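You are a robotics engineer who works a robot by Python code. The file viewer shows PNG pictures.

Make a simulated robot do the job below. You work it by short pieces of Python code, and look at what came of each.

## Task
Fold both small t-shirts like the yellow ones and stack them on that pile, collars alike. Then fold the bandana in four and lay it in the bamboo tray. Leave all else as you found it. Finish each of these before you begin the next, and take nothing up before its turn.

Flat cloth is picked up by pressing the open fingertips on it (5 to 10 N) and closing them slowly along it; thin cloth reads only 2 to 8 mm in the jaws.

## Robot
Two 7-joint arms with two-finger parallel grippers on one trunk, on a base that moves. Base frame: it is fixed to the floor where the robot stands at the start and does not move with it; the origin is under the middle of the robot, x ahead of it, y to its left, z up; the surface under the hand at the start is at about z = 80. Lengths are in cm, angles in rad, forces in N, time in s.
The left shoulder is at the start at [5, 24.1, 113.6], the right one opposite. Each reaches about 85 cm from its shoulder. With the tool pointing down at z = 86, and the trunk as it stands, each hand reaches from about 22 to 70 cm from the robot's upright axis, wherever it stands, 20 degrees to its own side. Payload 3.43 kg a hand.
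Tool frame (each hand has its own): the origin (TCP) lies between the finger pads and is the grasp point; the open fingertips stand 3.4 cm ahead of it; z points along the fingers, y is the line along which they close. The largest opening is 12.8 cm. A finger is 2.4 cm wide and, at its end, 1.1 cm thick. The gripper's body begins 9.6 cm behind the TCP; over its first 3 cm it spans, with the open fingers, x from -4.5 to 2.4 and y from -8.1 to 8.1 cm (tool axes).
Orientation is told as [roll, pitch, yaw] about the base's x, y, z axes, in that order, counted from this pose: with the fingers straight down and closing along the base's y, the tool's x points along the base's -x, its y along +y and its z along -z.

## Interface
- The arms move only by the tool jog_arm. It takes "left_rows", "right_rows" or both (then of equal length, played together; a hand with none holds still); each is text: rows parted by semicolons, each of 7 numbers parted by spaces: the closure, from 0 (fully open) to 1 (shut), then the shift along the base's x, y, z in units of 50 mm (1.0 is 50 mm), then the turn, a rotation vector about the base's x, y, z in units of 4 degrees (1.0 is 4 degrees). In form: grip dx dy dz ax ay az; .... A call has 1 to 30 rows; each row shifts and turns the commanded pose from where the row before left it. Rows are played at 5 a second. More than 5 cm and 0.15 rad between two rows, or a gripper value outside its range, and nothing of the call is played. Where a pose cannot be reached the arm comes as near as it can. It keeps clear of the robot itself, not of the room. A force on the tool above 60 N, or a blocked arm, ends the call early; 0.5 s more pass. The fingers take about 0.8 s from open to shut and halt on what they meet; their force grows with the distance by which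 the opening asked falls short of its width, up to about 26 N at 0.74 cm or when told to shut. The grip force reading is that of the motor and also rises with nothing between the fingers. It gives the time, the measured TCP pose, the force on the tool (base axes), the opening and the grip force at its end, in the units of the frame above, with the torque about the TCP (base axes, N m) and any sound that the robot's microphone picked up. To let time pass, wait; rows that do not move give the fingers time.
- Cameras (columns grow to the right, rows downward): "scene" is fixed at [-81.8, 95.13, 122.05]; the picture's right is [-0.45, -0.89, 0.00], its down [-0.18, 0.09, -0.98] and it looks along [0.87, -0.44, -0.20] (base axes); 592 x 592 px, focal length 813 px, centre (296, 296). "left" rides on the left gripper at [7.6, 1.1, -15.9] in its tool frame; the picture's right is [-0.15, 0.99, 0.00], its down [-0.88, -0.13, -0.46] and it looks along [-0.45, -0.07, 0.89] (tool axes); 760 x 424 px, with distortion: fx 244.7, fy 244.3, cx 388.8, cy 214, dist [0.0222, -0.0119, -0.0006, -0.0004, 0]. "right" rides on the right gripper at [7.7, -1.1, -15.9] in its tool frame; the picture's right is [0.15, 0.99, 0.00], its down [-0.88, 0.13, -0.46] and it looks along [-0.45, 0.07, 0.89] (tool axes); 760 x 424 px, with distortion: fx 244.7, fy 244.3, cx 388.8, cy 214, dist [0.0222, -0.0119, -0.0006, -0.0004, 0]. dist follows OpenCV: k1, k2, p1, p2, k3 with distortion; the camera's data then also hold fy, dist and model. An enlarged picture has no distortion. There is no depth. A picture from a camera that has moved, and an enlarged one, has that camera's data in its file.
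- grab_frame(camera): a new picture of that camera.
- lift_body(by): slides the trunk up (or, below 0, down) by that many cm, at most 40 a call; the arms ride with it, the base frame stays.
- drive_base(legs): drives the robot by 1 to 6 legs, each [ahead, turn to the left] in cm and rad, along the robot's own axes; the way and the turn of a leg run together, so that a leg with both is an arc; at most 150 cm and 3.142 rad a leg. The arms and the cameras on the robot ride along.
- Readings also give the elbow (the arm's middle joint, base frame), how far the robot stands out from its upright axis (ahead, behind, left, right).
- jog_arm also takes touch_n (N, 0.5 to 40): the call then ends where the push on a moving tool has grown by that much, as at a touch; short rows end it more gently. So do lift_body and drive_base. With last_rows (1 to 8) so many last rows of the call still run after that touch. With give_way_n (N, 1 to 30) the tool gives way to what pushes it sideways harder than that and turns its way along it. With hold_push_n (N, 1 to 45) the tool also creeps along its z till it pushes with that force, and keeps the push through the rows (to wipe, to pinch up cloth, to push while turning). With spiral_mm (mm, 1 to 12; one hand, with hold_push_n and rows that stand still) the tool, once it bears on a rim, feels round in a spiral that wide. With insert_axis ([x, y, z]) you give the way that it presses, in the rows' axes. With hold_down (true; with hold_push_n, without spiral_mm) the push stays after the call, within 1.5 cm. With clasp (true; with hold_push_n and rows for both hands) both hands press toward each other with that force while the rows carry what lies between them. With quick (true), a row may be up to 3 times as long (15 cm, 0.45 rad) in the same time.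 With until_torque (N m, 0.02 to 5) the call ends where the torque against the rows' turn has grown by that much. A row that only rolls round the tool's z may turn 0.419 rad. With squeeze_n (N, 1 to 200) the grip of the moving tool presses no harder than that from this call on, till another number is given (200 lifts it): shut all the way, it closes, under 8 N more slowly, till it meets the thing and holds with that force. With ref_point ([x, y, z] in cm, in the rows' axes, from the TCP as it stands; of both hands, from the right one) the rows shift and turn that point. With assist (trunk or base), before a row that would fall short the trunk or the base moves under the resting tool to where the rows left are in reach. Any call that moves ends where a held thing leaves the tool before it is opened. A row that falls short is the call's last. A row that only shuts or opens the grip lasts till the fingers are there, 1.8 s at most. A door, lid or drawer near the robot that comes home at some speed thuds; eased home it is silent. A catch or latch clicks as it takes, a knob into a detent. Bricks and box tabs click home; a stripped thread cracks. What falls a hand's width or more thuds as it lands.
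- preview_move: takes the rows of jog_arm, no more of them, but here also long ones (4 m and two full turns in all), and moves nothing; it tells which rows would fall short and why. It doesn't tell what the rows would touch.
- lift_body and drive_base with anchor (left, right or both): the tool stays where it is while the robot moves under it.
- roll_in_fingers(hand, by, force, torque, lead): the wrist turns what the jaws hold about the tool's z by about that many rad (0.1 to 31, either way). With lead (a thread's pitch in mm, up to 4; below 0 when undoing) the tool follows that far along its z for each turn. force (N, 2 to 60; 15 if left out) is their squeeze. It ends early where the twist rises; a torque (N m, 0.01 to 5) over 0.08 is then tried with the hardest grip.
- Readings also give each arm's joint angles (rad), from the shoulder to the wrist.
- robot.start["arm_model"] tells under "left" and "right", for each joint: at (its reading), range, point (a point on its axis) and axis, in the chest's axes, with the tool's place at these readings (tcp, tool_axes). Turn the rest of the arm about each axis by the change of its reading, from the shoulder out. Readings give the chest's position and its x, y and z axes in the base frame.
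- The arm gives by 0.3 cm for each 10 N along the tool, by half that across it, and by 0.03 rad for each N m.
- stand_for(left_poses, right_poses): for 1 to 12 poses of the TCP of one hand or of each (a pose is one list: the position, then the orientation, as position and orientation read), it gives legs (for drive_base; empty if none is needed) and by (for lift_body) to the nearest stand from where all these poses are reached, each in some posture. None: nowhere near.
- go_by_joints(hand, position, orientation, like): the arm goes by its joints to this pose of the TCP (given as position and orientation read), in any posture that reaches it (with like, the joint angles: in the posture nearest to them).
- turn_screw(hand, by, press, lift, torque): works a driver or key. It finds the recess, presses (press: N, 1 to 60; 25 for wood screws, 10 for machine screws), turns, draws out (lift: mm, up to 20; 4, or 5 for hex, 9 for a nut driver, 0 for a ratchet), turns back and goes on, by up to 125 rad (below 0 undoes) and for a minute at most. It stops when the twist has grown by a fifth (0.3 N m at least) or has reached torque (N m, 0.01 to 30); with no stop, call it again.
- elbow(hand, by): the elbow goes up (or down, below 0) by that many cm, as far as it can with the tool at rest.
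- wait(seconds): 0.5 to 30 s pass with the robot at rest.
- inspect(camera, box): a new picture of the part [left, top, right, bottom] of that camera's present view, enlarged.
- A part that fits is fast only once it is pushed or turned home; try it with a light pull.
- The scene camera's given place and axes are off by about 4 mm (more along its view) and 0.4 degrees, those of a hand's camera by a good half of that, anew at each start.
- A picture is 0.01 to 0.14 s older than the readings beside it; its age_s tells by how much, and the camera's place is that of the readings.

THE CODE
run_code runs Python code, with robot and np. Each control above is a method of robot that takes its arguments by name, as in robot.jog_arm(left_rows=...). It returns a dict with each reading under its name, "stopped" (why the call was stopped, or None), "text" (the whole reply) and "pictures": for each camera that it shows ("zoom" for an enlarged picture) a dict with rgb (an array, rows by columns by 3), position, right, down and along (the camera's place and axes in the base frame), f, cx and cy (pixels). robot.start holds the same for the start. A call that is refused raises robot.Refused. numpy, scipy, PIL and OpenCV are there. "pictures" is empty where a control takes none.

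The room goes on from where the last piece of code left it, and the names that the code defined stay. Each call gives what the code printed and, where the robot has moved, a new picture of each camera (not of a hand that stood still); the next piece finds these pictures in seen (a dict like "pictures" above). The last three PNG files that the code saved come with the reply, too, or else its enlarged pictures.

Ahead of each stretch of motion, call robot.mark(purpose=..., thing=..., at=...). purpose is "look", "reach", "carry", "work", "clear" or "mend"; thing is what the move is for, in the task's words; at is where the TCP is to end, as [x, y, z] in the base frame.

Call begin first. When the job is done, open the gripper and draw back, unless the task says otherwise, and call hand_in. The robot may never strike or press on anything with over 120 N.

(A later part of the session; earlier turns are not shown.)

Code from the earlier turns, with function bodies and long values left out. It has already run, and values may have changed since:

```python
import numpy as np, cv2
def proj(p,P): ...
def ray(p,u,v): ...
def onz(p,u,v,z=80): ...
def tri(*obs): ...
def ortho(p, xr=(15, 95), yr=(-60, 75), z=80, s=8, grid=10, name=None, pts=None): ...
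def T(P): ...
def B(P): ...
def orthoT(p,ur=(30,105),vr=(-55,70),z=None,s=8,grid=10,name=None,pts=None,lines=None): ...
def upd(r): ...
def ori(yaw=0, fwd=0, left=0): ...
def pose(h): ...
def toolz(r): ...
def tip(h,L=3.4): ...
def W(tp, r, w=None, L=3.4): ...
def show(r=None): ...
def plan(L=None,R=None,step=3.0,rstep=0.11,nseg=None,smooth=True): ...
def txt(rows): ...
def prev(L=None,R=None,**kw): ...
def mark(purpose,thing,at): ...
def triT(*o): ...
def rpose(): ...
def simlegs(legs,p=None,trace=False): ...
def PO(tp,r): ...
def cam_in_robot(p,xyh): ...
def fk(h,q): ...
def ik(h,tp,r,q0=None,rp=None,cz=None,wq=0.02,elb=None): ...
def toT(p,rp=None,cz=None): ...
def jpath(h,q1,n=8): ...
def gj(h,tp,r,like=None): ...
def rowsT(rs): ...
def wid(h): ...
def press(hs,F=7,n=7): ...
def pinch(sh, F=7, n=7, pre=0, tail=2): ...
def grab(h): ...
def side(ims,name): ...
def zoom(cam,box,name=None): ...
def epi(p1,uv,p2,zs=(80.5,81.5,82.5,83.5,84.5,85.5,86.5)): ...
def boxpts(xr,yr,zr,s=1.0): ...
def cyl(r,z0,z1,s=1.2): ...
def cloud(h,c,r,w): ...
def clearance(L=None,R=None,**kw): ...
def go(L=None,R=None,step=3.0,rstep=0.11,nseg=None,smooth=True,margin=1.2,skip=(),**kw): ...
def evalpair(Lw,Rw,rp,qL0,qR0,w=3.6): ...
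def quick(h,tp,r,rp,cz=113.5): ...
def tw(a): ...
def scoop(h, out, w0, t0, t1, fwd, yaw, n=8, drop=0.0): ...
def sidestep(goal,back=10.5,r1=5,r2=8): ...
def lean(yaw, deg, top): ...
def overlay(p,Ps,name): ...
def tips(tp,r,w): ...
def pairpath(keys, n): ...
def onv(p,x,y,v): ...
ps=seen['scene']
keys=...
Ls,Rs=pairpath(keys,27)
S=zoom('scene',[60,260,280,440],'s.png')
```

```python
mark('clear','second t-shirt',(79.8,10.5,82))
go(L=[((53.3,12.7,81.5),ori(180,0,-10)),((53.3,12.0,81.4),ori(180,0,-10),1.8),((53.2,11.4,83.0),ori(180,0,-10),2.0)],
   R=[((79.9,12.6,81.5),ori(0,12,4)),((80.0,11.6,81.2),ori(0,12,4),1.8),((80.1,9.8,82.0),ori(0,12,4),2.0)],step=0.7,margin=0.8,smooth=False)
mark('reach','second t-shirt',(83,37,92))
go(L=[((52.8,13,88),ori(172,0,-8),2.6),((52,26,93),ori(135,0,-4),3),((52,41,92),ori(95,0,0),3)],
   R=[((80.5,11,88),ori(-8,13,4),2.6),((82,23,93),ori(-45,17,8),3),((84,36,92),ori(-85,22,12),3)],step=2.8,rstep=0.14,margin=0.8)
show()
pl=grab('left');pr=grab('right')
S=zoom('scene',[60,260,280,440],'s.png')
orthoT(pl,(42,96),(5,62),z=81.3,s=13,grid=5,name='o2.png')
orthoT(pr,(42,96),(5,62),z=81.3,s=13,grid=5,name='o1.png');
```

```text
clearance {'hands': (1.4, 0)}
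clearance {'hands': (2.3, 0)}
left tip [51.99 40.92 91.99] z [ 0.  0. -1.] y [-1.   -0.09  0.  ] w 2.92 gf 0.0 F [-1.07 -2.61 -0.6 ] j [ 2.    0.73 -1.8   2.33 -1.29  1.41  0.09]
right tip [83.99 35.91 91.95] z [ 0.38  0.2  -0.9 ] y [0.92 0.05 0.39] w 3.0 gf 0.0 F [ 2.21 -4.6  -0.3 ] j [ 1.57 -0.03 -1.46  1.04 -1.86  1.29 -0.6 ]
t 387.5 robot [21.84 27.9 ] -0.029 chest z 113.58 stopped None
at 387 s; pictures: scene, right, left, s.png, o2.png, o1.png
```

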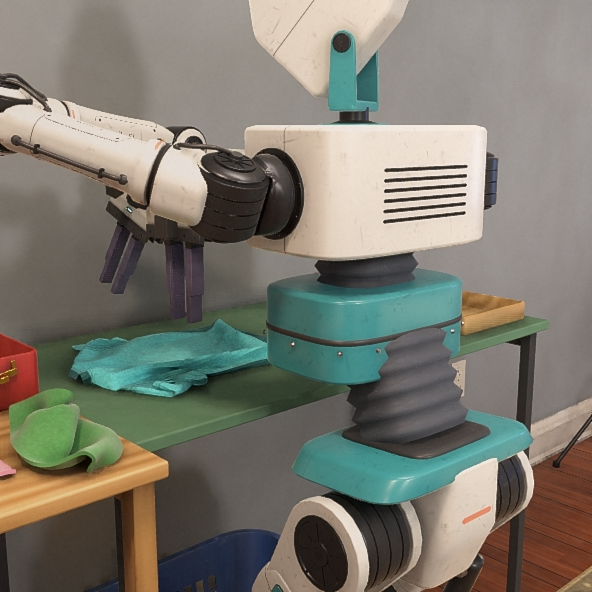

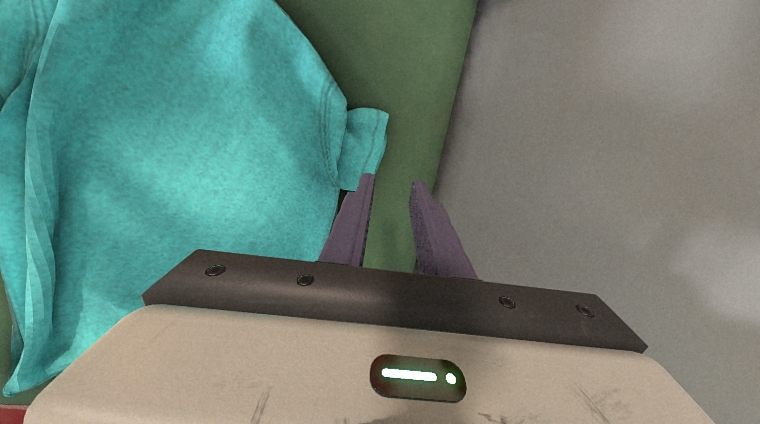

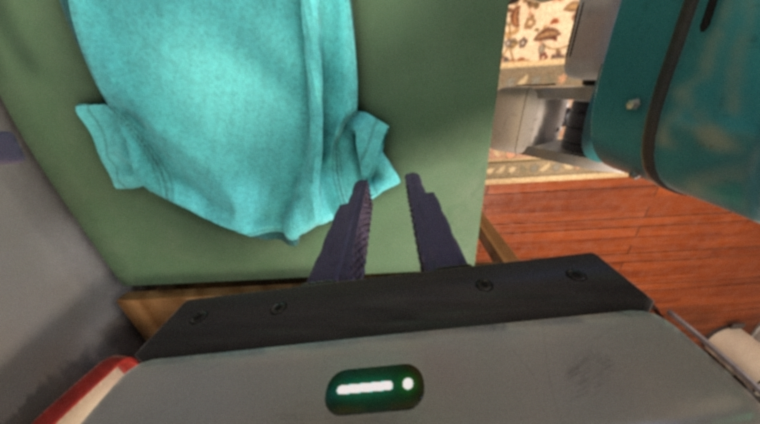

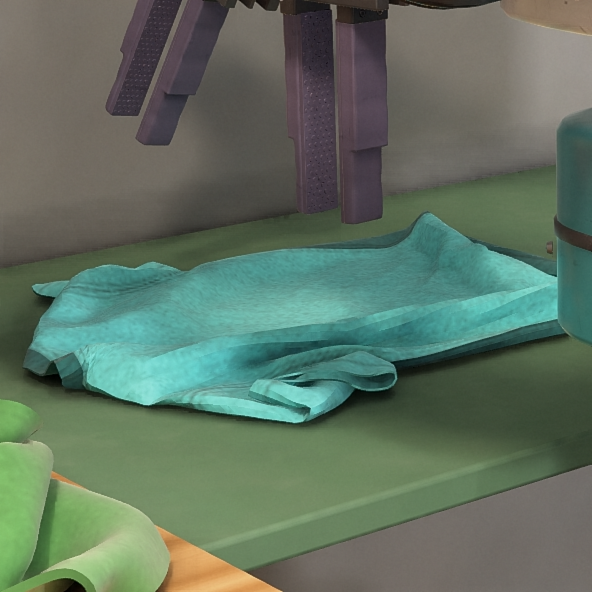

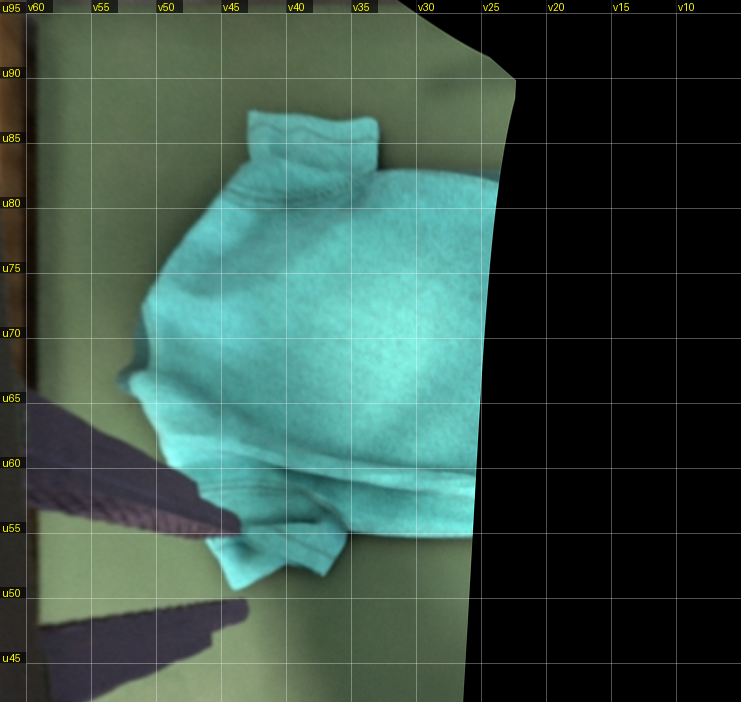

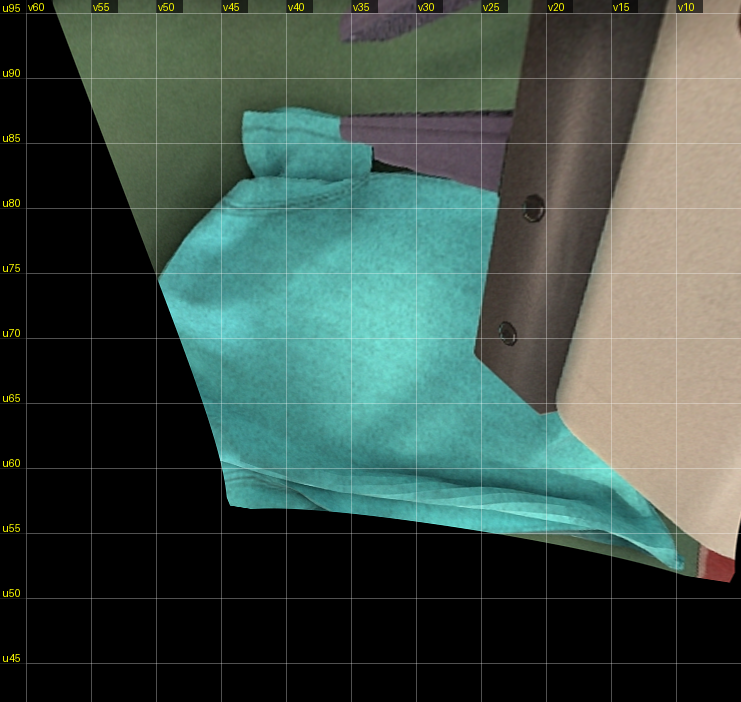

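```python
L=zoom('left',[300,90,430,220],'l.png')
R_=zoom('right',[300,80,430,210],'r.png')
S=zoom('scene',[130,355,220,425],'s.png')
```

```text
at 387 s; pictures: l.png, r.png, s.png
```

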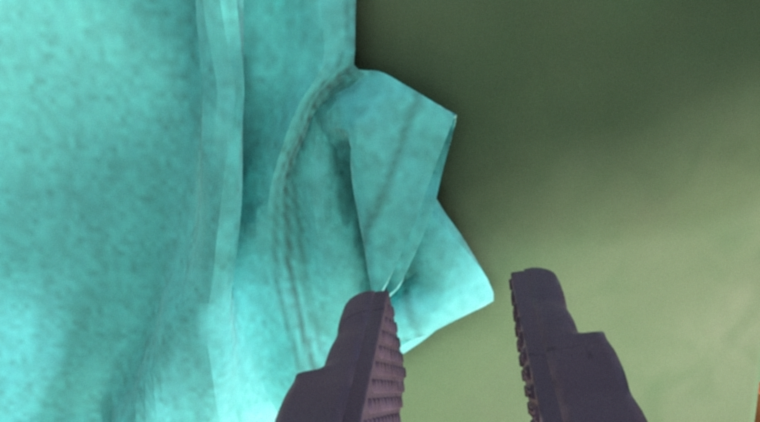

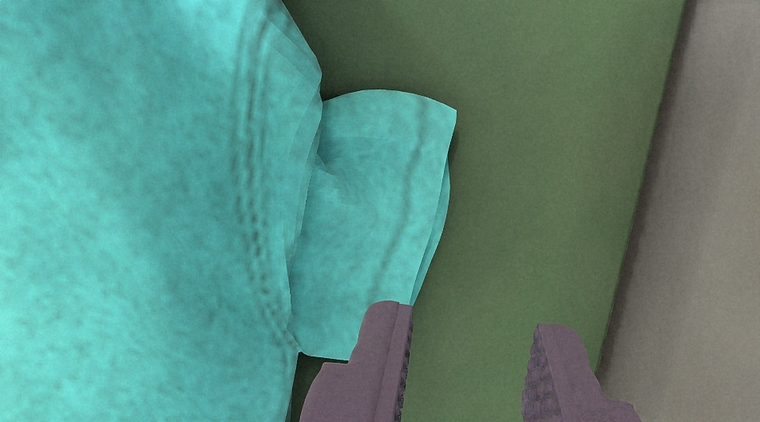

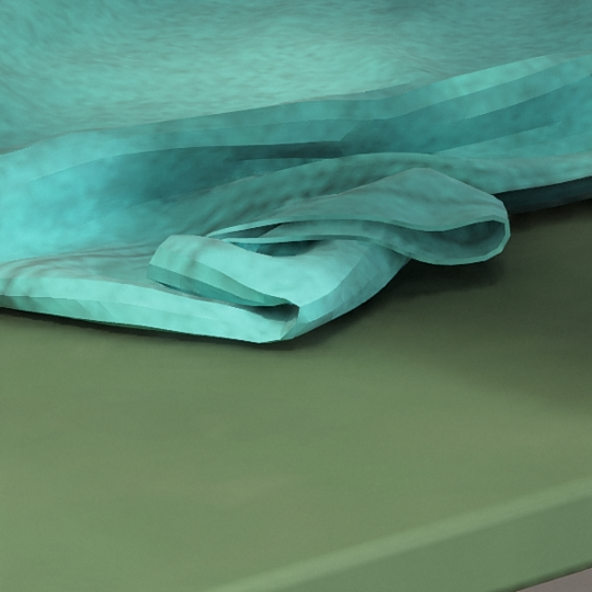

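```python
print('ua end',triT((L,455,117),(S,505,212)))
print('Z outer',triT((L,492,297),(S,296,318)))
print('cuff mid',triT((L,425,225),(S,330,222)))
print('cuff tip',triT((L,385,292),(S,212,238)))
print('top fold',triT((L,350,140),(S,420,168)))
for z in (81.5,82,82.5): print('inner corner',np.round(T(onz(S,170,238,z)),1))
for uv in [(456,110),(450,180),(430,262),(320,100),(300,352)]:
    print(uv,[np.round(T(onz(R_,*uv,z)),1) for z in (81,81.6)])
Sf=zoom('scene',[60,320,150,390],'sf.png')
```

```text
ua end (array([51.87, 37.13, 81.94]), [0.14, 0.14])
Z outer (array([50.81, 44.2 , 81.  ]), [0.16, 0.16])
cuff mid (array([53.37, 41.06, 82.1 ]), [0.41, 0.41])
cuff tip (array([55.06, 43.56, 81.84]), [0.29, 0.29])
top fold (array([55.42, 37.44, 82.39]), [0.09, 0.09])
inner corner [57.1 43.8 81.5]
inner corner [55.7 44.7 82. ]
inner corner [54.4 45.5 82.5]
(456, 110) [array([87.5, 43.2, 81. ]), array([87.2, 43.2, 81.6])]
(450, 180) [array([87.7, 40.7, 81. ]), array([87.5, 40.7, 81.6])]
(430, 262) [array([87.5, 37.6, 81. ]), array([87.3, 37.6, 81.6])]
(320, 100) [array([82.3, 42.4, 81. ]), array([82.2, 42.3, 81.6])]
(300, 352) [array([82.9, 33.4, 81. ]), array([82.7, 33.6, 81.6])]
at 387 s; pictures: sf.png
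```

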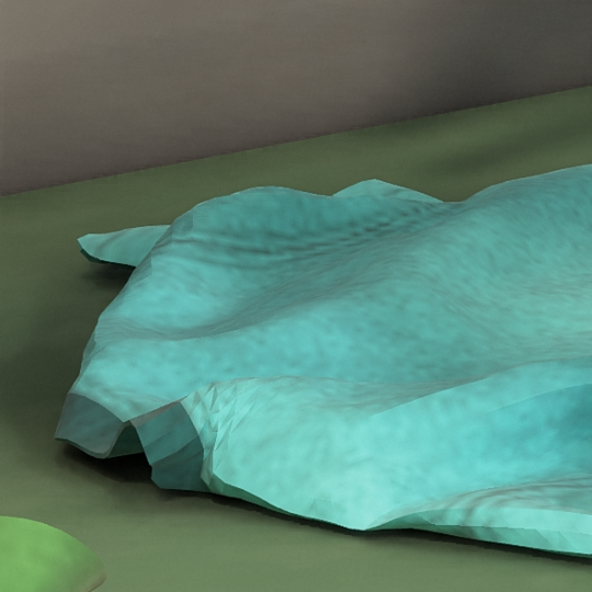

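```python
for tp,o,nm in [((86.5,42.5,80.4),lean(20,28,(-0.94,-0.34)),'y20'),((86.5,42.5,80.4),lean(25,24,(-0.9,-0.42)),'y25'),((86.5,42.5,80.4),lean(-150,26,(-0.87,-0.5)),'y-150'),((86.5,42.5,80.4),ori(-90,10,25),'y-90'),((86.5,42.5,80.4),ori(-90,18,20),'y-90b'),((91.5,43,82),lean(20,38,(-0.9,-0.42)),'end'),((91.5,43,82),ori(-90,32,20),'end90')]:
    print(nm,np.round(quick('right',tp,o,rpose()),0),ik('right',tp,o))
for tp,o in [((54.3,42,81.7),ori(110,0,0)),((45,45,82),ori(100,5,0)),((45,45,82),ori(100,-10,0))]:
    print(np.round(quick('left',tp,o,rpose()),0),ik('left',tp,o))
```

```text
y20 [ 60. -27.] (array([ 1.37, -0.38, -1.57,  0.52, -2.01,  1.03, -2.51]), 0.18, array([ 54.  ,  16.25, 108.12]))
y25 [ 61. -36.] (array([ 1.39, -0.38, -1.57,  0.47, -1.89,  1.04, -2.69]), 0.9, array([ 54.1 ,  16.25, 108.61]))
y-150 [ 61. -27.] (array([ 1.39, -0.38, -1.57,  0.45, -1.85,  1.01,  0.34]), 0.19, array([ 54.08,  16.25, 108.53]))
y-90 [ 63. -28.] (array([ 1.4 , -0.38, -1.57,  0.2 , -1.36,  1.01, -1.11]), 1.25, array([ 54.12,  16.25, 108.75]))
y-90b [ 61. -24.] (array([ 1.36, -0.37, -1.4 ,  0.35, -1.79,  1.01, -0.91]), 0.0, array([ 54.14,  15.92, 108.06]))
end [ 61. -27.] (array([ 1.36, -0.38, -1.57,  0.42, -2.02,  0.81, -2.57]), 0.14, array([ 53.94,  16.25, 107.81]))
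end90 [ 61. -24.] (array([ 1.36, -0.37, -1.5 ,  0.39, -1.93,  0.79, -0.77]), 0.0, array([ 54.09,  15.87, 107.7 ]))
[29. 43.] (array([ 1.78,  0.73, -1.98,  2.29, -1.63,  1.26,  0.34]), 0.0, array([ 51.97,  70.54, 117.89]))
[17. 51.] (array([ 2.31,  0.33, -2.55,  2.49, -1.47,  0.69,  0.36]), 3.94, array([ 50.75,  60.29, 132.41]))
[24. 52.] (array([ 1.78,  0.87, -2.02,  2.48, -1.53,  1.28,  0.18]), 0.0, array([ 49.21,  73.8 , 117.21]))
at 387 s; pictures: none, as the robot has not moved
```

```python
mark('reach','second t-shirt',(53.15,38.8,81))
oL=lean(68,10,(-0.9,0.44)); oR=ori(-85,16,16)
go(L=[((52.4,39.5,87),lean(78,6,(-0.9,0.44)),3),((53.0,38.9,83.6),oL,3)],
   R=[((79,42,87),ori(-85,19,15),1.5),((76,45.5,83.3),oR,0.6)],step=2.4,rstep=0.12)
show()
L=zoom('left',[300,110,480,230],'l.png')
S=zoom('scene',[60,300,220,425],'s.png')
```

```text
clearance {'hands': (3.1, 6)}
left tip [53.03 38.95 83.6 ] z [ 0.16 -0.08 -0.98] y [-0.91  0.37 -0.17] w 2.92 gf 0.0 F [-0.5 -1.   1.3] j [ 1.82  0.69 -1.96  2.45 -1.8   1.23 -0.15]
right tip [75.94 45.56 83.34] z [ 0.27  0.27 -0.92] y [0.96 0.04 0.29] w 0.61 gf 0.0 F [ 3.33 -4.3  -1.3 ] j [ 1.42 -0.2  -1.53  1.02 -1.9   1.2  -0.43]
t 389.5 robot [21.84 27.9 ] -0.029 chest z 113.48 stopped None
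at 389 s; pictures: scene, right, left, l.png, s.png
```

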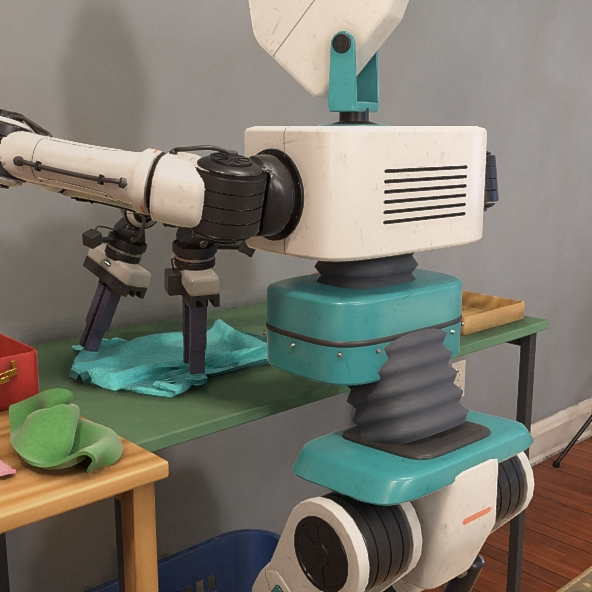

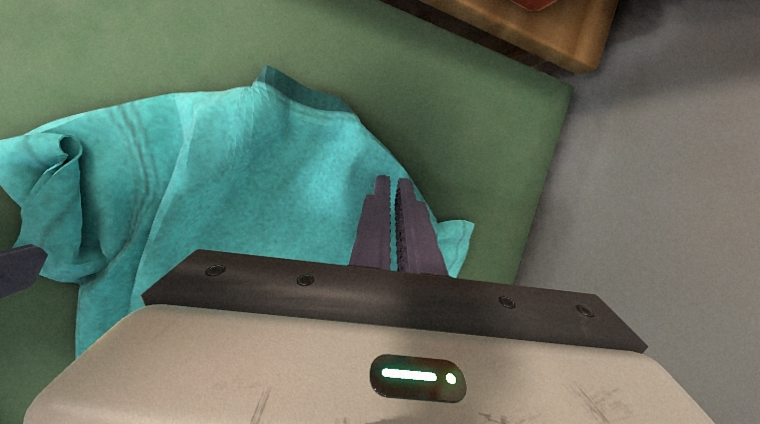

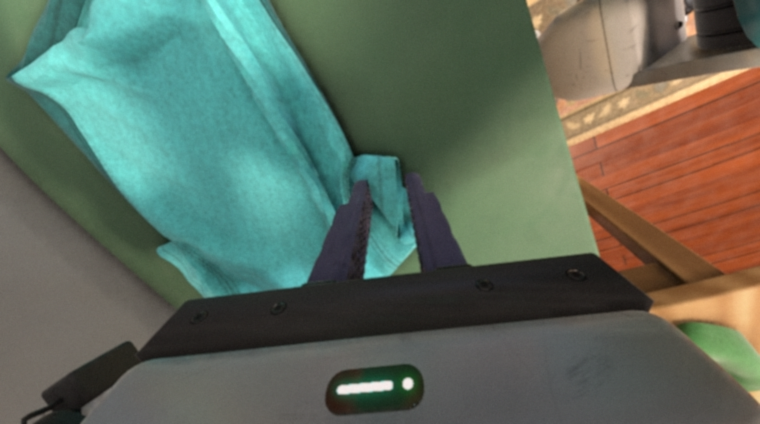

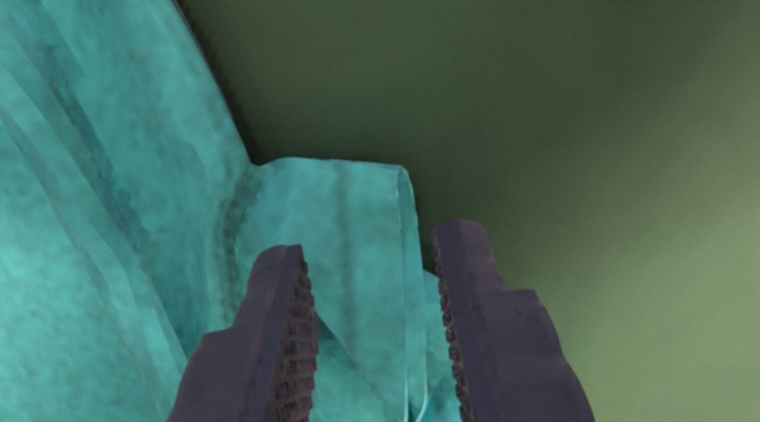

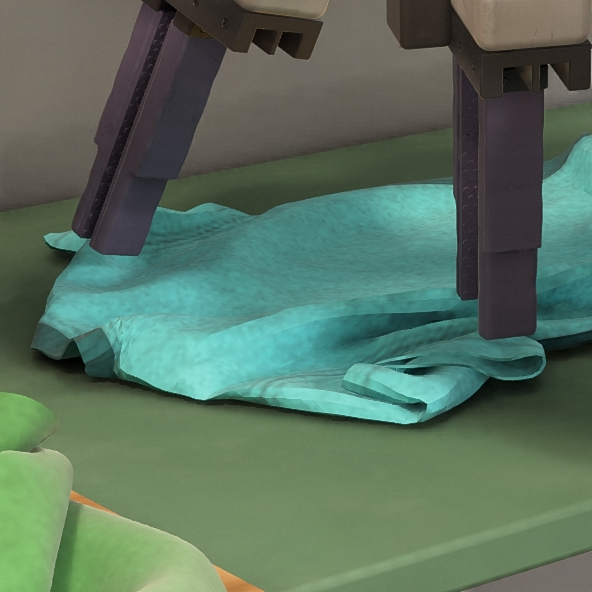

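```python
go(L=[((52.8,39.1,80.95),oL,3)],R=[((76,45.6,80.85),oR,0.6)],step=1.2)
show()
press(['right'],F=6,n=4)
show()
pinch({'left':(0.55,-0.27)},F=None,n=6)
show()
mark('work','second t-shirt',(47,39.5,83.5))
go(L=[((52,39,83.5),lean(72,2,(-0.9,0.44))),((47,39.5,83.5),ori(82,-10,0))],step=1.8)
show()
S=zoom('scene',[60,300,240,435],'s.png')
Z=zoom('right',[0,50,330,300],'z.png')
```

```text
clearance {'hands': (3.1, 0)}
left tip [52.71 39.09 80.92] z [ 0.16 -0.08 -0.98] y [-0.91  0.37 -0.17] w 2.92 gf 0.0 F [ 0.13 -1.7   1.3 ] j [ 1.75  0.68 -2.01  2.44 -1.92  1.22 -0.1 ]
right tip [76.04 45.6  80.94] z [ 0.27  0.27 -0.92] y [0.95 0.05 0.29] w 0.59 gf 0.1 F [ 3.02 -4.31  1.5 ] j [ 1.38 -0.21 -1.55  0.99 -1.92  1.16 -0.45]
t 390.6 robot [21.84 27.9 ] -0.029 chest z 113.49 stopped None
left tip [52.72 39.09 80.95] z [ 0.16 -0.08 -0.98] y [-0.91  0.37 -0.17] w 2.92 gf 0.1 F [ 0.33 -2.08  0.4 ] j [ 1.75  0.68 -2.01  2.44 -1.92  1.22 -0.1 ]
right tip [76.07 45.63 80.88] z [ 0.27  0.27 -0.92] y [0.96 0.05 0.29] w 0.59 gf 0.0 F [ 1.24 -5.05  5.1 ] j [ 1.38 -0.21 -1.55  0.99 -1.92  1.15 -0.45]
t 391.5 robot [21.84 27.9 ] -0.029 chest z 113.49 stopped None
left tip [53.25 38.82 80.93] z [ 0.16 -0.08 -0.98] y [-0.91  0.37 -0.17] w 0.36 gf 7.3 F [-1.64 -1.71 -0.7 ] j [ 1.75  0.67 -2.01  2.42 -1.91  1.21 -0.12]
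right tip [76.08 45.62 80.88] z [ 0.27  0.27 -0.92] y [0.95 0.05 0.29] w 0.59 gf 0.0 F [ 2.01 -5.27  5.1 ] j [ 1.38 -0.21 -1.55  0.99 -1.92  1.15 -0.45]
t 393.3 robot [21.84 27.9 ] -0.029 chest z 113.48 stopped None
clearance {'hands': (2.7, 0), 'arms': (3.6, 1)}
left tip [47.05 39.52 83.55] z [-0.17  0.   -0.98] y [-0.97  0.14  0.17] w 0.34 gf 6.8 F [ 0.37 -3.02 -0.5 ] j [ 1.77  0.65 -1.91  2.33 -1.42  1.29 -0.08]
right tip [76.07 45.64 80.88] z [ 0.27  0.27 -0.92] y [0.95 0.05 0.29] w 0.59 gf 0.0 F [ 0.91 -4.74  5.3 ] j [ 1.38 -0.21 -1.55  0.99 -1.92  1.15 -0.45]
t 394.8 robot [21.84 27.9 ] -0.029 chest z 113.6 stopped None
at 395 s; pictures: scene, right, left, s.png, z.png
```

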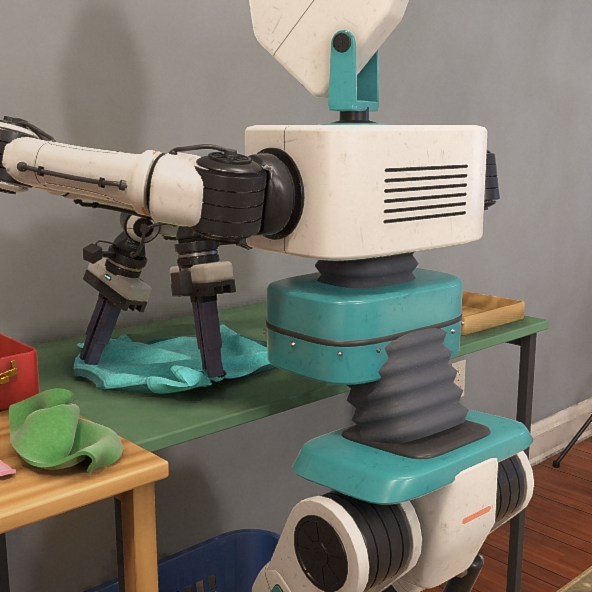

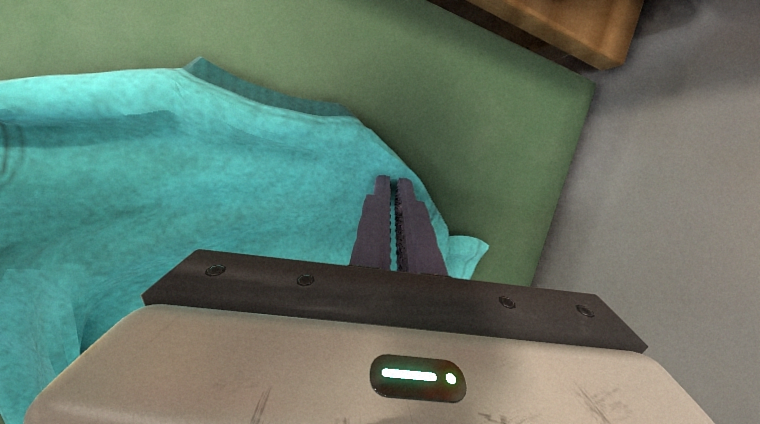

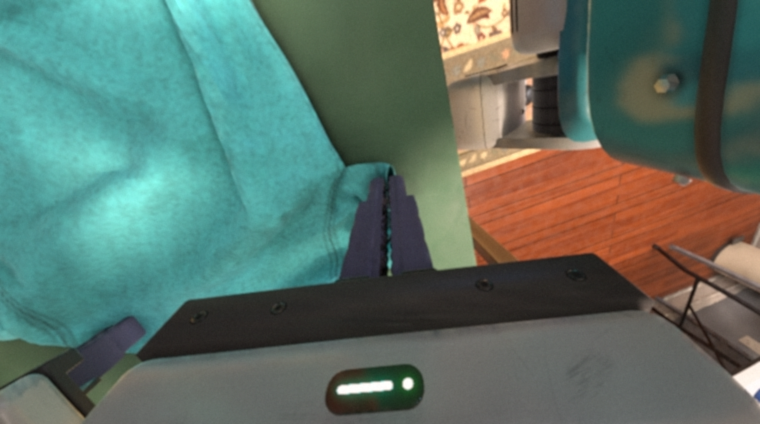

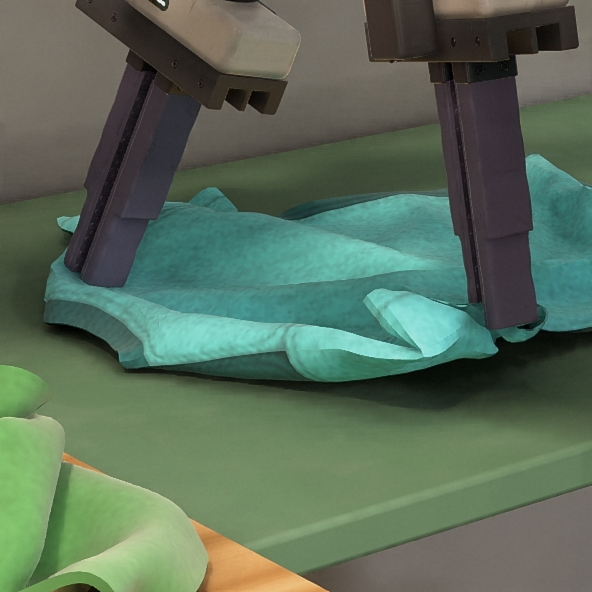

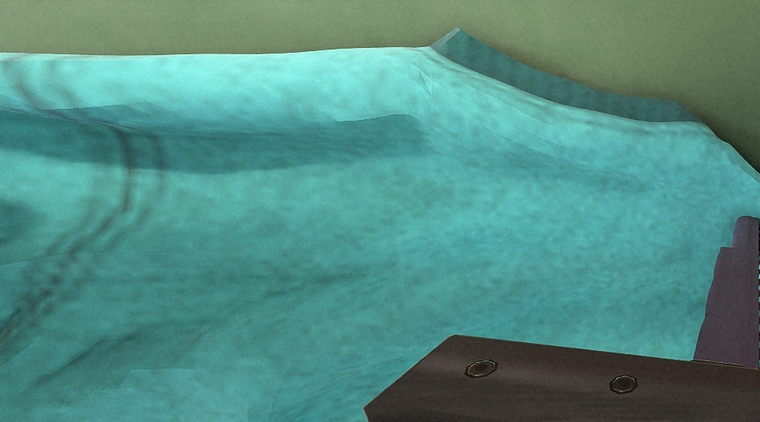

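```python
mark('reach','second t-shirt',(48.5,43,87))
go(L=[((47.0,39.5,81.6),ori(82,-10,0)),((46.8,39.5,81.5),ori(82,-10,0),2.2)],step=1.0,smooth=False)
go(L=[((46.8,39.8,85),ori(84,-10,0),2.6),((48,43,87),ori(88,-10,0),3)],step=2)
show()
S=zoom('scene',[125,345,225,420],'s.png')
L=zoom('left',[290,100,480,230],'l.png')
pl=grab('left');orthoT(pl,(38,90),(5,56),z=81.3,s=13,grid=5,name='o2.png');
```

```text
left tip [47.93 42.95 87.01] z [-0.18 -0.   -0.98] y [-0.98  0.04  0.18] w 3.04 gf 0.0 F [-1.63 -2.75 -0.7 ] j [ 1.87  0.8  -1.88  2.35 -1.3   1.37 -0.11]
right tip [76.08 45.63 80.88] z [ 0.27  0.27 -0.92] y [0.95 0.05 0.29] w 0.59 gf 0.1 F [ 1.4  -4.15  3.7 ] j [ 1.38 -0.21 -1.55  0.99 -1.92  1.15 -0.45]
t 398.0 robot [21.84 27.9 ] -0.029 chest z 113.48 stopped None
at 398 s; pictures: scene, left, s.png, l.png, o2.png
```

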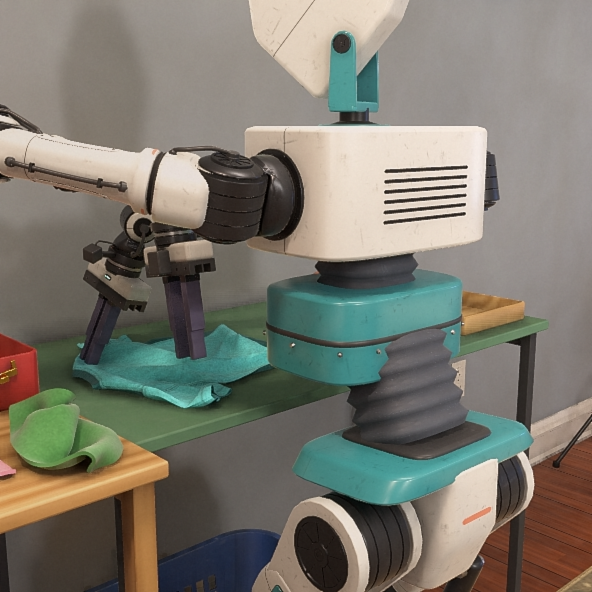

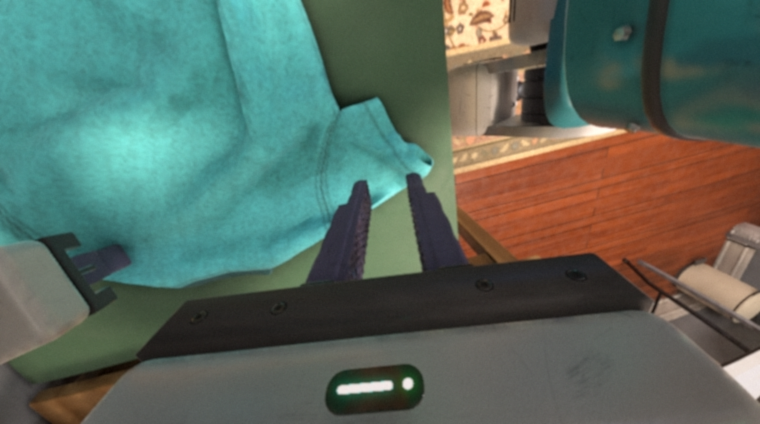

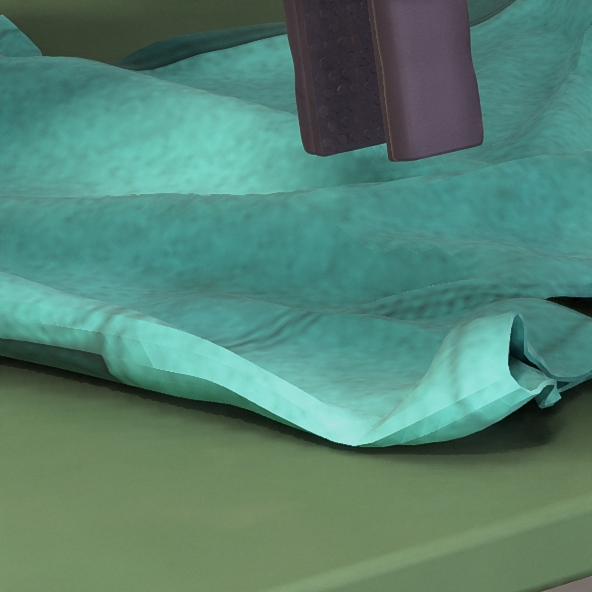

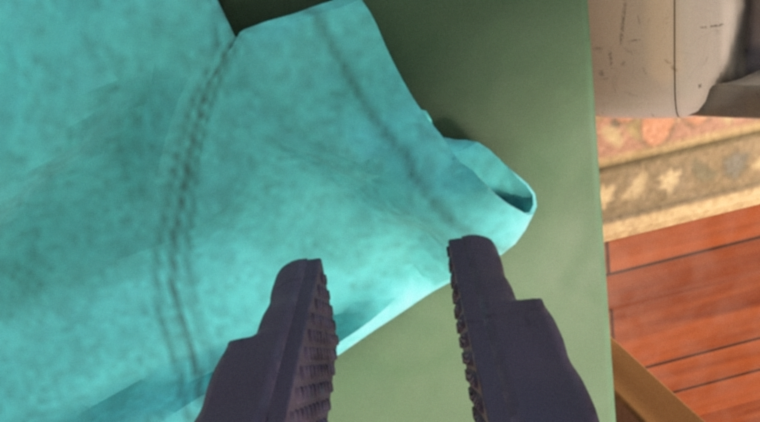

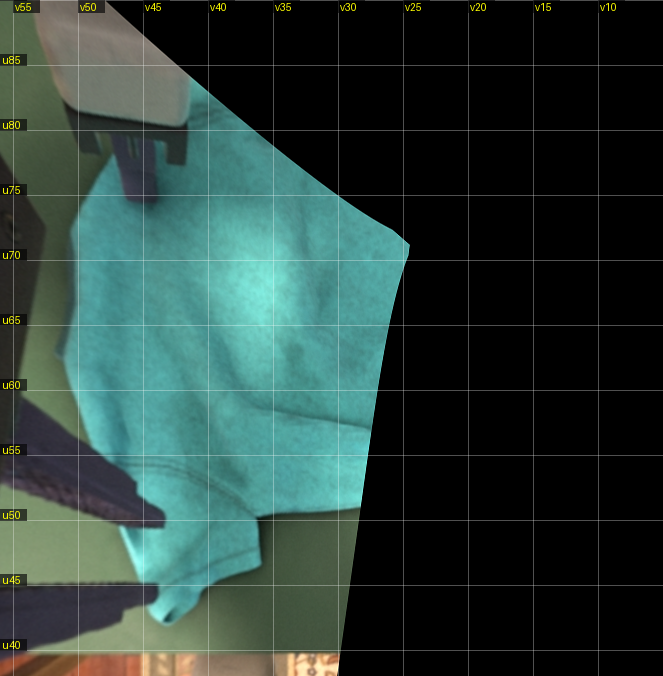

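```python
mark('reach','second t-shirt',(53,12.5,87))
go(R=[((75.5,44.5,85),ori(-85,16,15),1.5),((72,36,91),ori(-87,12,10),3),((64,23,92),ori(-90,5,4),3)],step=2.8)
upd(robot.drive_base(legs=[[-5,0.029]]))
show()
go(L=[((43.9,43.3,85.5),ori(92,0,0),3)],R=[((54,14,90),ori(-90,0,0),3),((52.5,12,87),ori(-90,0,0),3)],step=2.2)
show()
L=zoom('left',[290,100,480,230],'l.png')
R_=zoom('right',[280,60,520,230],'r.png')
pr=grab('right');orthoT(pr,(38,90),(0,56),z=81.3,s=13,grid=5,name='o1.png');
```

```text
clearance {'hands': (2.9, 3)}
left tip [42.55 43.84 87.03] z [-0.18 -0.   -0.98] y [-0.98  0.01  0.18] w 3.04 gf 0.1 F [-1.63 -2.03 -0.7 ] j [ 1.87  0.8  -1.88  2.35 -1.3   1.37 -0.11]
right tip [59.14 24.32 91.76] z [ 0.09  0.07 -0.99] y [1.   0.02 0.09] w 3.0 gf 0.0 F [ 3.32 -3.98 -0.3 ] j [ 1.58  0.41 -1.41  1.84 -1.6   1.64 -0.17]
t 402.0 robot [16.63 28.12] -0.002 chest z 113.48 stopped None
Traceback (most recent call last):
  File "code144", line 5, in <module>
    go(L=[((43.9,43.3,85.5),ori(92,0,0),3)],R=[((54,14,90),ori(-90,0,0),3),((52.5,12,87),ori(-90,0,0),3)],step=2.2)
    ~~^^^^^^^^^^^^^^^^^^^^^^^^^^^^^^^^^^^^^^^^^^^^^^^^^^^^^^^^^^^^^^^^^^^^^^^^^^^^^^^^^^^^^^^^^^^^^^^^^^^^^^^^^^^^^
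  File "code60", line 41, in go
    c=clearance(L,R,step=step,rstep=rstep,nseg=nseg,smooth=smooth)
  File "code60", line 21, in clearance
    o=plan(L,R,**kw);n=len(next(iter(o.values())));cur={h:list(pose(h)) for h in('left','right')};worst={}
  File "code5", line 32, in plan
    assert len(ws)==K
           ^^^^^^^^^^
AssertionError
at 402 s; pictures: scene, right, left
```

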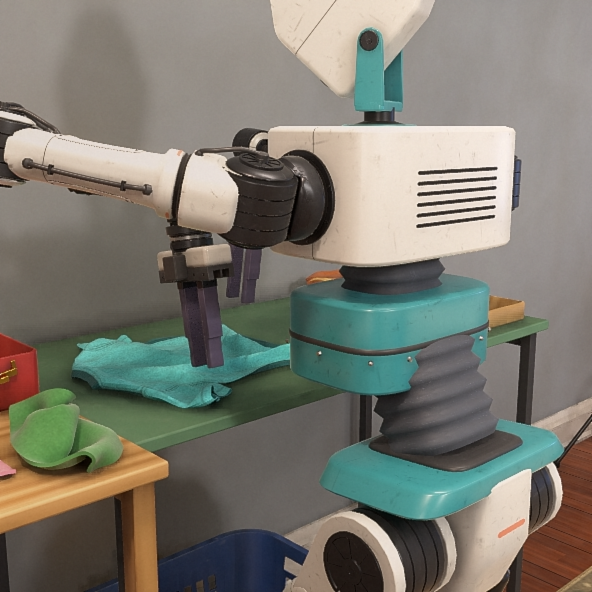

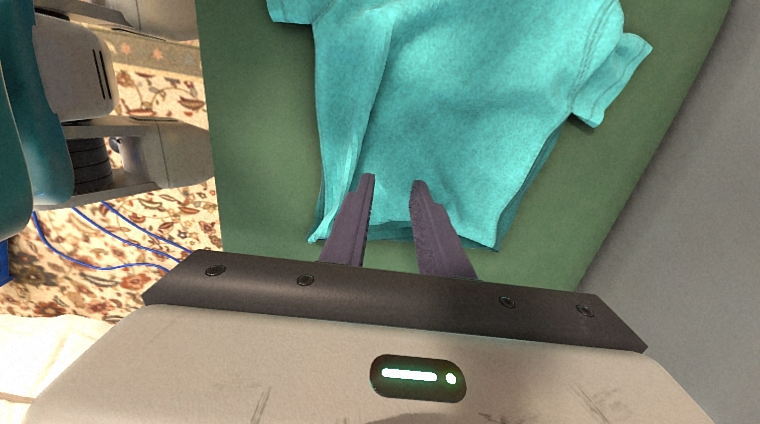

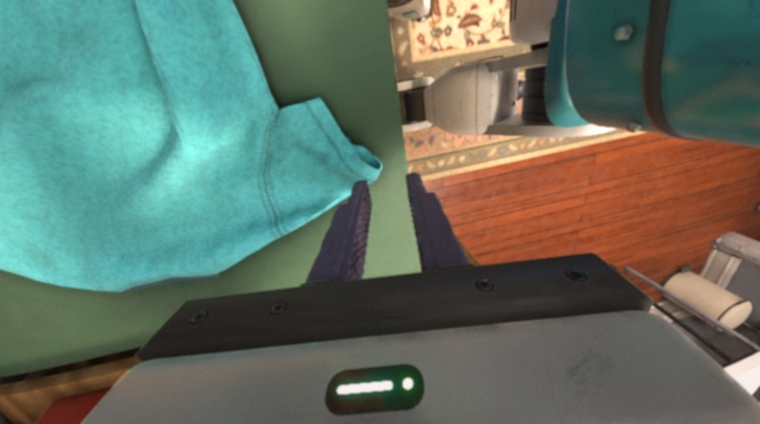

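```python
R0_=zoom('right',[250,0,670,270],'r.png')
orthoT(R0_,(38,92),(0,56),z=81.3,s=13,grid=5,name='o1.png')
L0_=zoom('left',[290,100,480,230],'l.png')
print(triT((L0_,333,226),(L,535,203)))
```

```text
(array([43.61, 41.75, 86.41]), [0.14, 0.14])
at 402 s; pictures: r.png, o1.png, l.png
```

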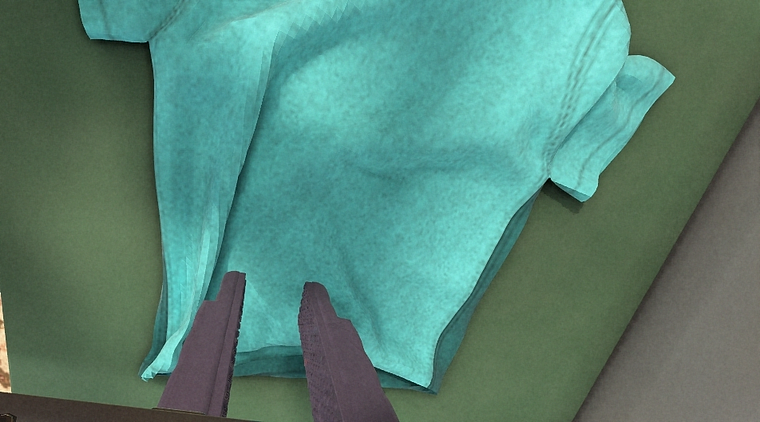

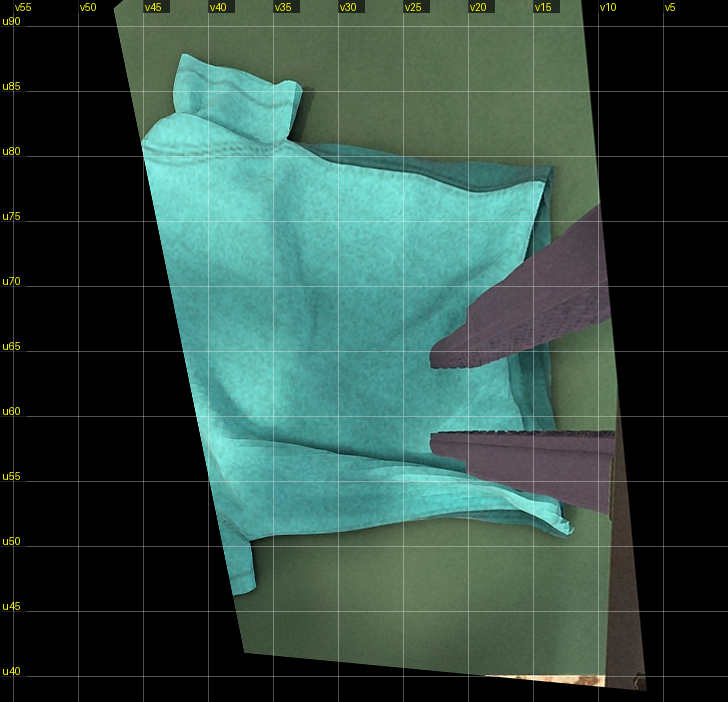

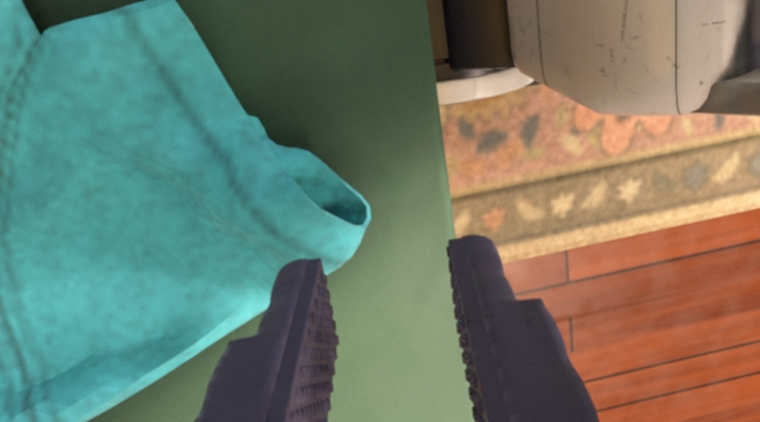

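```python
print(triT((L0_,370,212),(L,535,203),(S,520,345)))
go(L=[((43.3,43.5,86),ori(95,-4,0),3),((43.9,43.2,84.6),ori(100,0,0),3)],R=[((54,15.5,89),ori(-90,2,2),3),((51.9,13.6,85),ori(-90,4,0),3.2)],step=2.2)
show()
L1_=zoom('left',[290,100,480,230],'l.png')
R1_=zoom('right',[300,80,500,230],'r.png')
S=zoom('scene',[170,320,300,420],'s.png')
```

```text
(array([42.51, 42.77, 83.1 ]), [0.27, 0.12, 0.31])
left tip [43.87 43.18 84.58] z [-0. -0. -1.] y [-0.98 -0.17  0.  ] w 3.04 gf 0.0 F [-0.98 -3.36  1.3 ] j [ 1.85  0.76 -1.94  2.46 -1.57  1.31  0.26]
right tip [51.88 13.64 84.99] z [ 0.07  0.   -1.  ] y [ 1.   -0.    0.07] w 3.32 gf 0.1 F [ 2.65 -4.52 -1.  ] j [ 1.44  0.77 -1.49  2.25 -1.72  1.61 -0.1 ]
t 404.2 robot [16.6  28.12] -0.002 chest z 113.48 stopped None
at 404 s; pictures: scene, right, left, l.png, r.png, s.png
```

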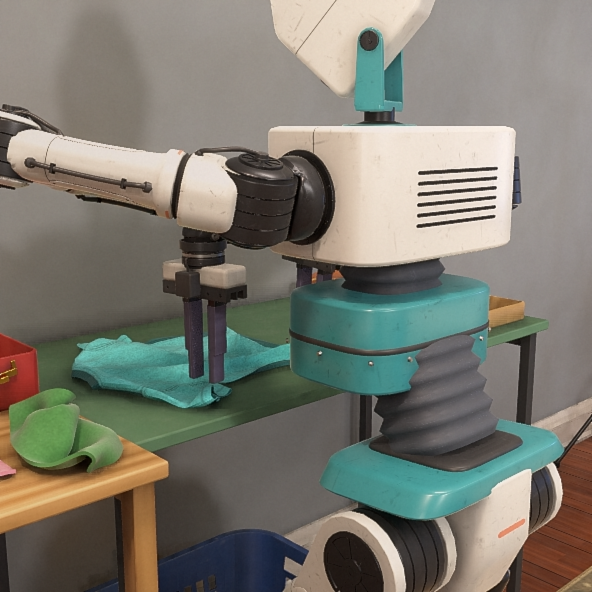

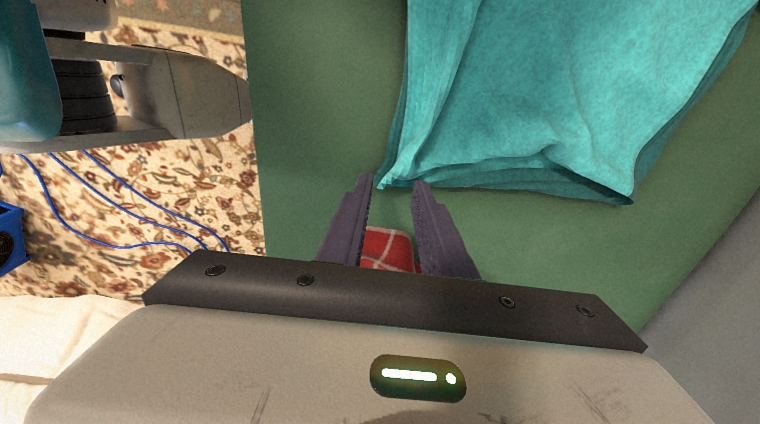

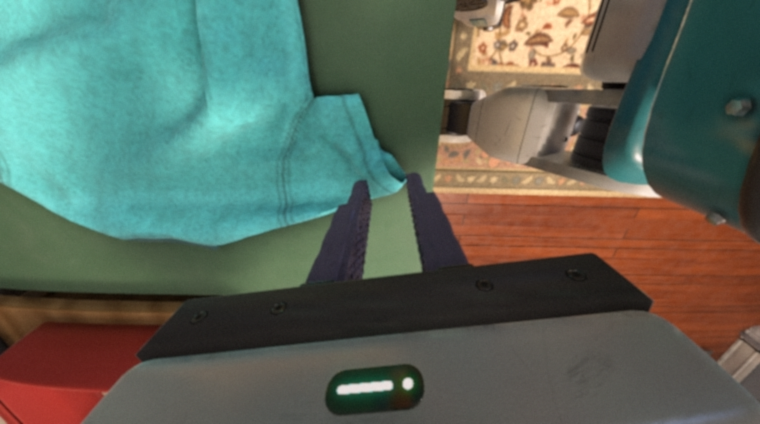

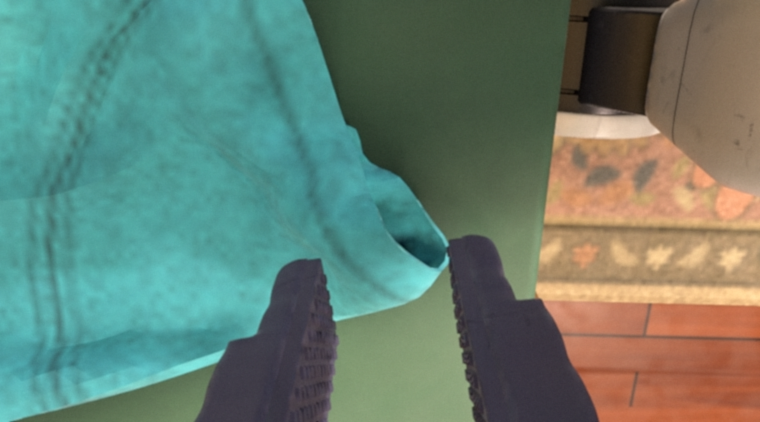

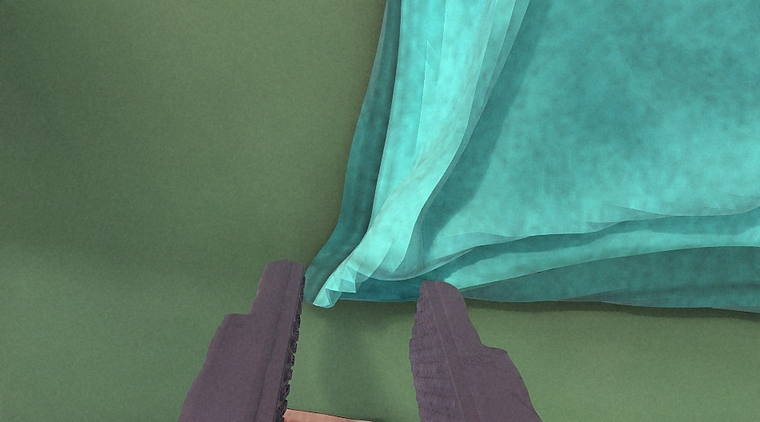

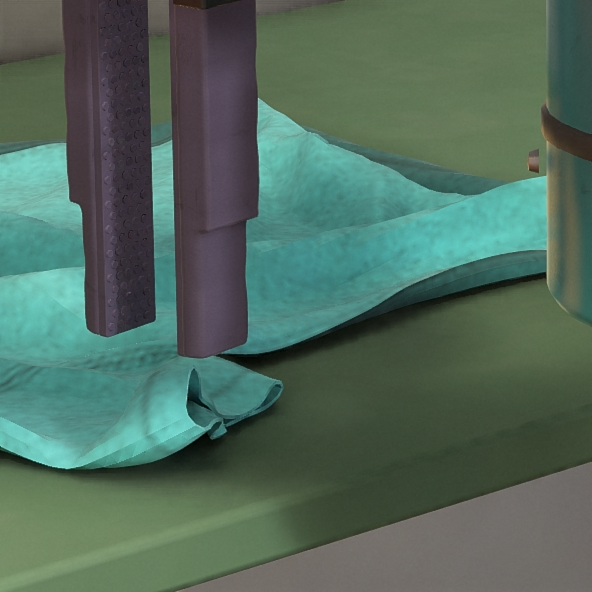

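```python
print(triT((R0_,147,381),(R1_,324,307)))
print(triT((R0_,140,372),(R1_,305,295)))
for z in (80.6,81.5,82.5):
    print(z,[np.round(T(onz(R1_,*uv,z))[:2],1) for uv in [(338,230),(372,230),(415,240),(360,300),(420,299)]])
```

```text
(array([51.46, 12.5 , 82.14]), [0.08, 0.08])
(array([50.73, 12.56, 81.05]), [0.05, 0.05])
80.6 [array([51.7, 14.9]), array([52.8, 15. ]), array([54.4, 14.9]), array([52.8, 12.4]), array([55. , 12.7])]
81.5 [array([51.6, 15.1]), array([52.7, 15.3]), array([54.2, 15.1]), array([52.7, 12.7]), array([54.8, 13. ])]
82.5 [array([51.5, 15.4]), array([52.6, 15.5]), array([54. , 15.4]), array([52.5, 13.1]), array([54.6, 13.4])]
at 404 s; pictures: none, as the robot has not moved
```

```python
go(L=[((43.3,42.8,83),ori(100,0,0),3),((43.3,42.8,80.5),ori(100,0,0),3)],R=[((52.0,13.9,83),ori(-90,4,0),3.2),((52.0,13.9,80.45),ori(-90,4,0),3.2)],step=1.4)
show()
pinch({'left':(1.1,0.15),'right':(1.3,0)},F=6,pre=4,n=6)
show()
mark('work','second t-shirt',(47,43,86))
go(L=[((45.2,43,83),ori(97,0,0)),((47,43,86.5),ori(94,-3,0))],R=[((53.5,13.9,81.8),ori(-90,2,0)),((53.9,13.9,83),ori(-90,0,0))],step=1.8)
show()
S=zoom('scene',[60,290,300,430],'s.png')
```

```text
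left tip [43.32 42.79 80.51] z [-0. -0. -1.] y [-0.98 -0.17  0.  ] w 3.04 gf 0.0 F [-1.25 -2.87  1.3 ] j [ 1.76  0.71 -2.03  2.45 -1.73  1.25  0.33]
right tip [51.98 13.84 80.45] z [ 0.06 -0.   -1.  ] y [ 1.   -0.    0.06] w 3.21 gf 0.0 F [ 2.84 -3.84 -1.  ] j [ 1.35  0.75 -1.56  2.21 -1.85  1.56 -0.1 ]
t 406.1 robot [16.6  28.12] -0.002 chest z 113.4 stopped None
left tip [44.36 42.99 80.22] z [ 0. -0. -1.] y [-0.99 -0.17 -0.  ] w 0.38 gf 2.6 F [-3.68 -2.99  5.7 ] j [ 1.76  0.73 -2.03  2.42 -1.73  1.24  0.29]
right tip [53.32 13.89 80.19] z [ 0.07  0.   -1.  ] y [1.   0.   0.07] w 0.46 gf 26.3 F [ 0.94 -5.37  6.3 ] j [ 1.35  0.74 -1.55  2.17 -1.85  1.54 -0.14]
t 408.7 robot [16.6  28.12] -0.002 chest z 113.41 stopped None
left tip [47.08 42.97 86.32] z [-0.05  0.01 -1.  ] y [-1.   -0.08  0.05] w 0.27 gf 25.5 F [-2.04 -2.74 -1.4 ] j [ 1.87  0.75 -1.89  2.3  -1.43  1.35  0.  ]
right tip [53.95 13.86 82.77] z [-0.01 -0.   -1.  ] y [ 1. -0. -0.] w 0.46 gf 26.5 F [ 2.54 -4.17 -1.3 ] j [ 1.4   0.72 -1.5   2.09 -1.7   1.6  -0.2 ]
t 410.4 robot [16.6  28.12] -0.002 chest z 113.4 stopped None
at 410 s; pictures: scene, right, left, s.png
```

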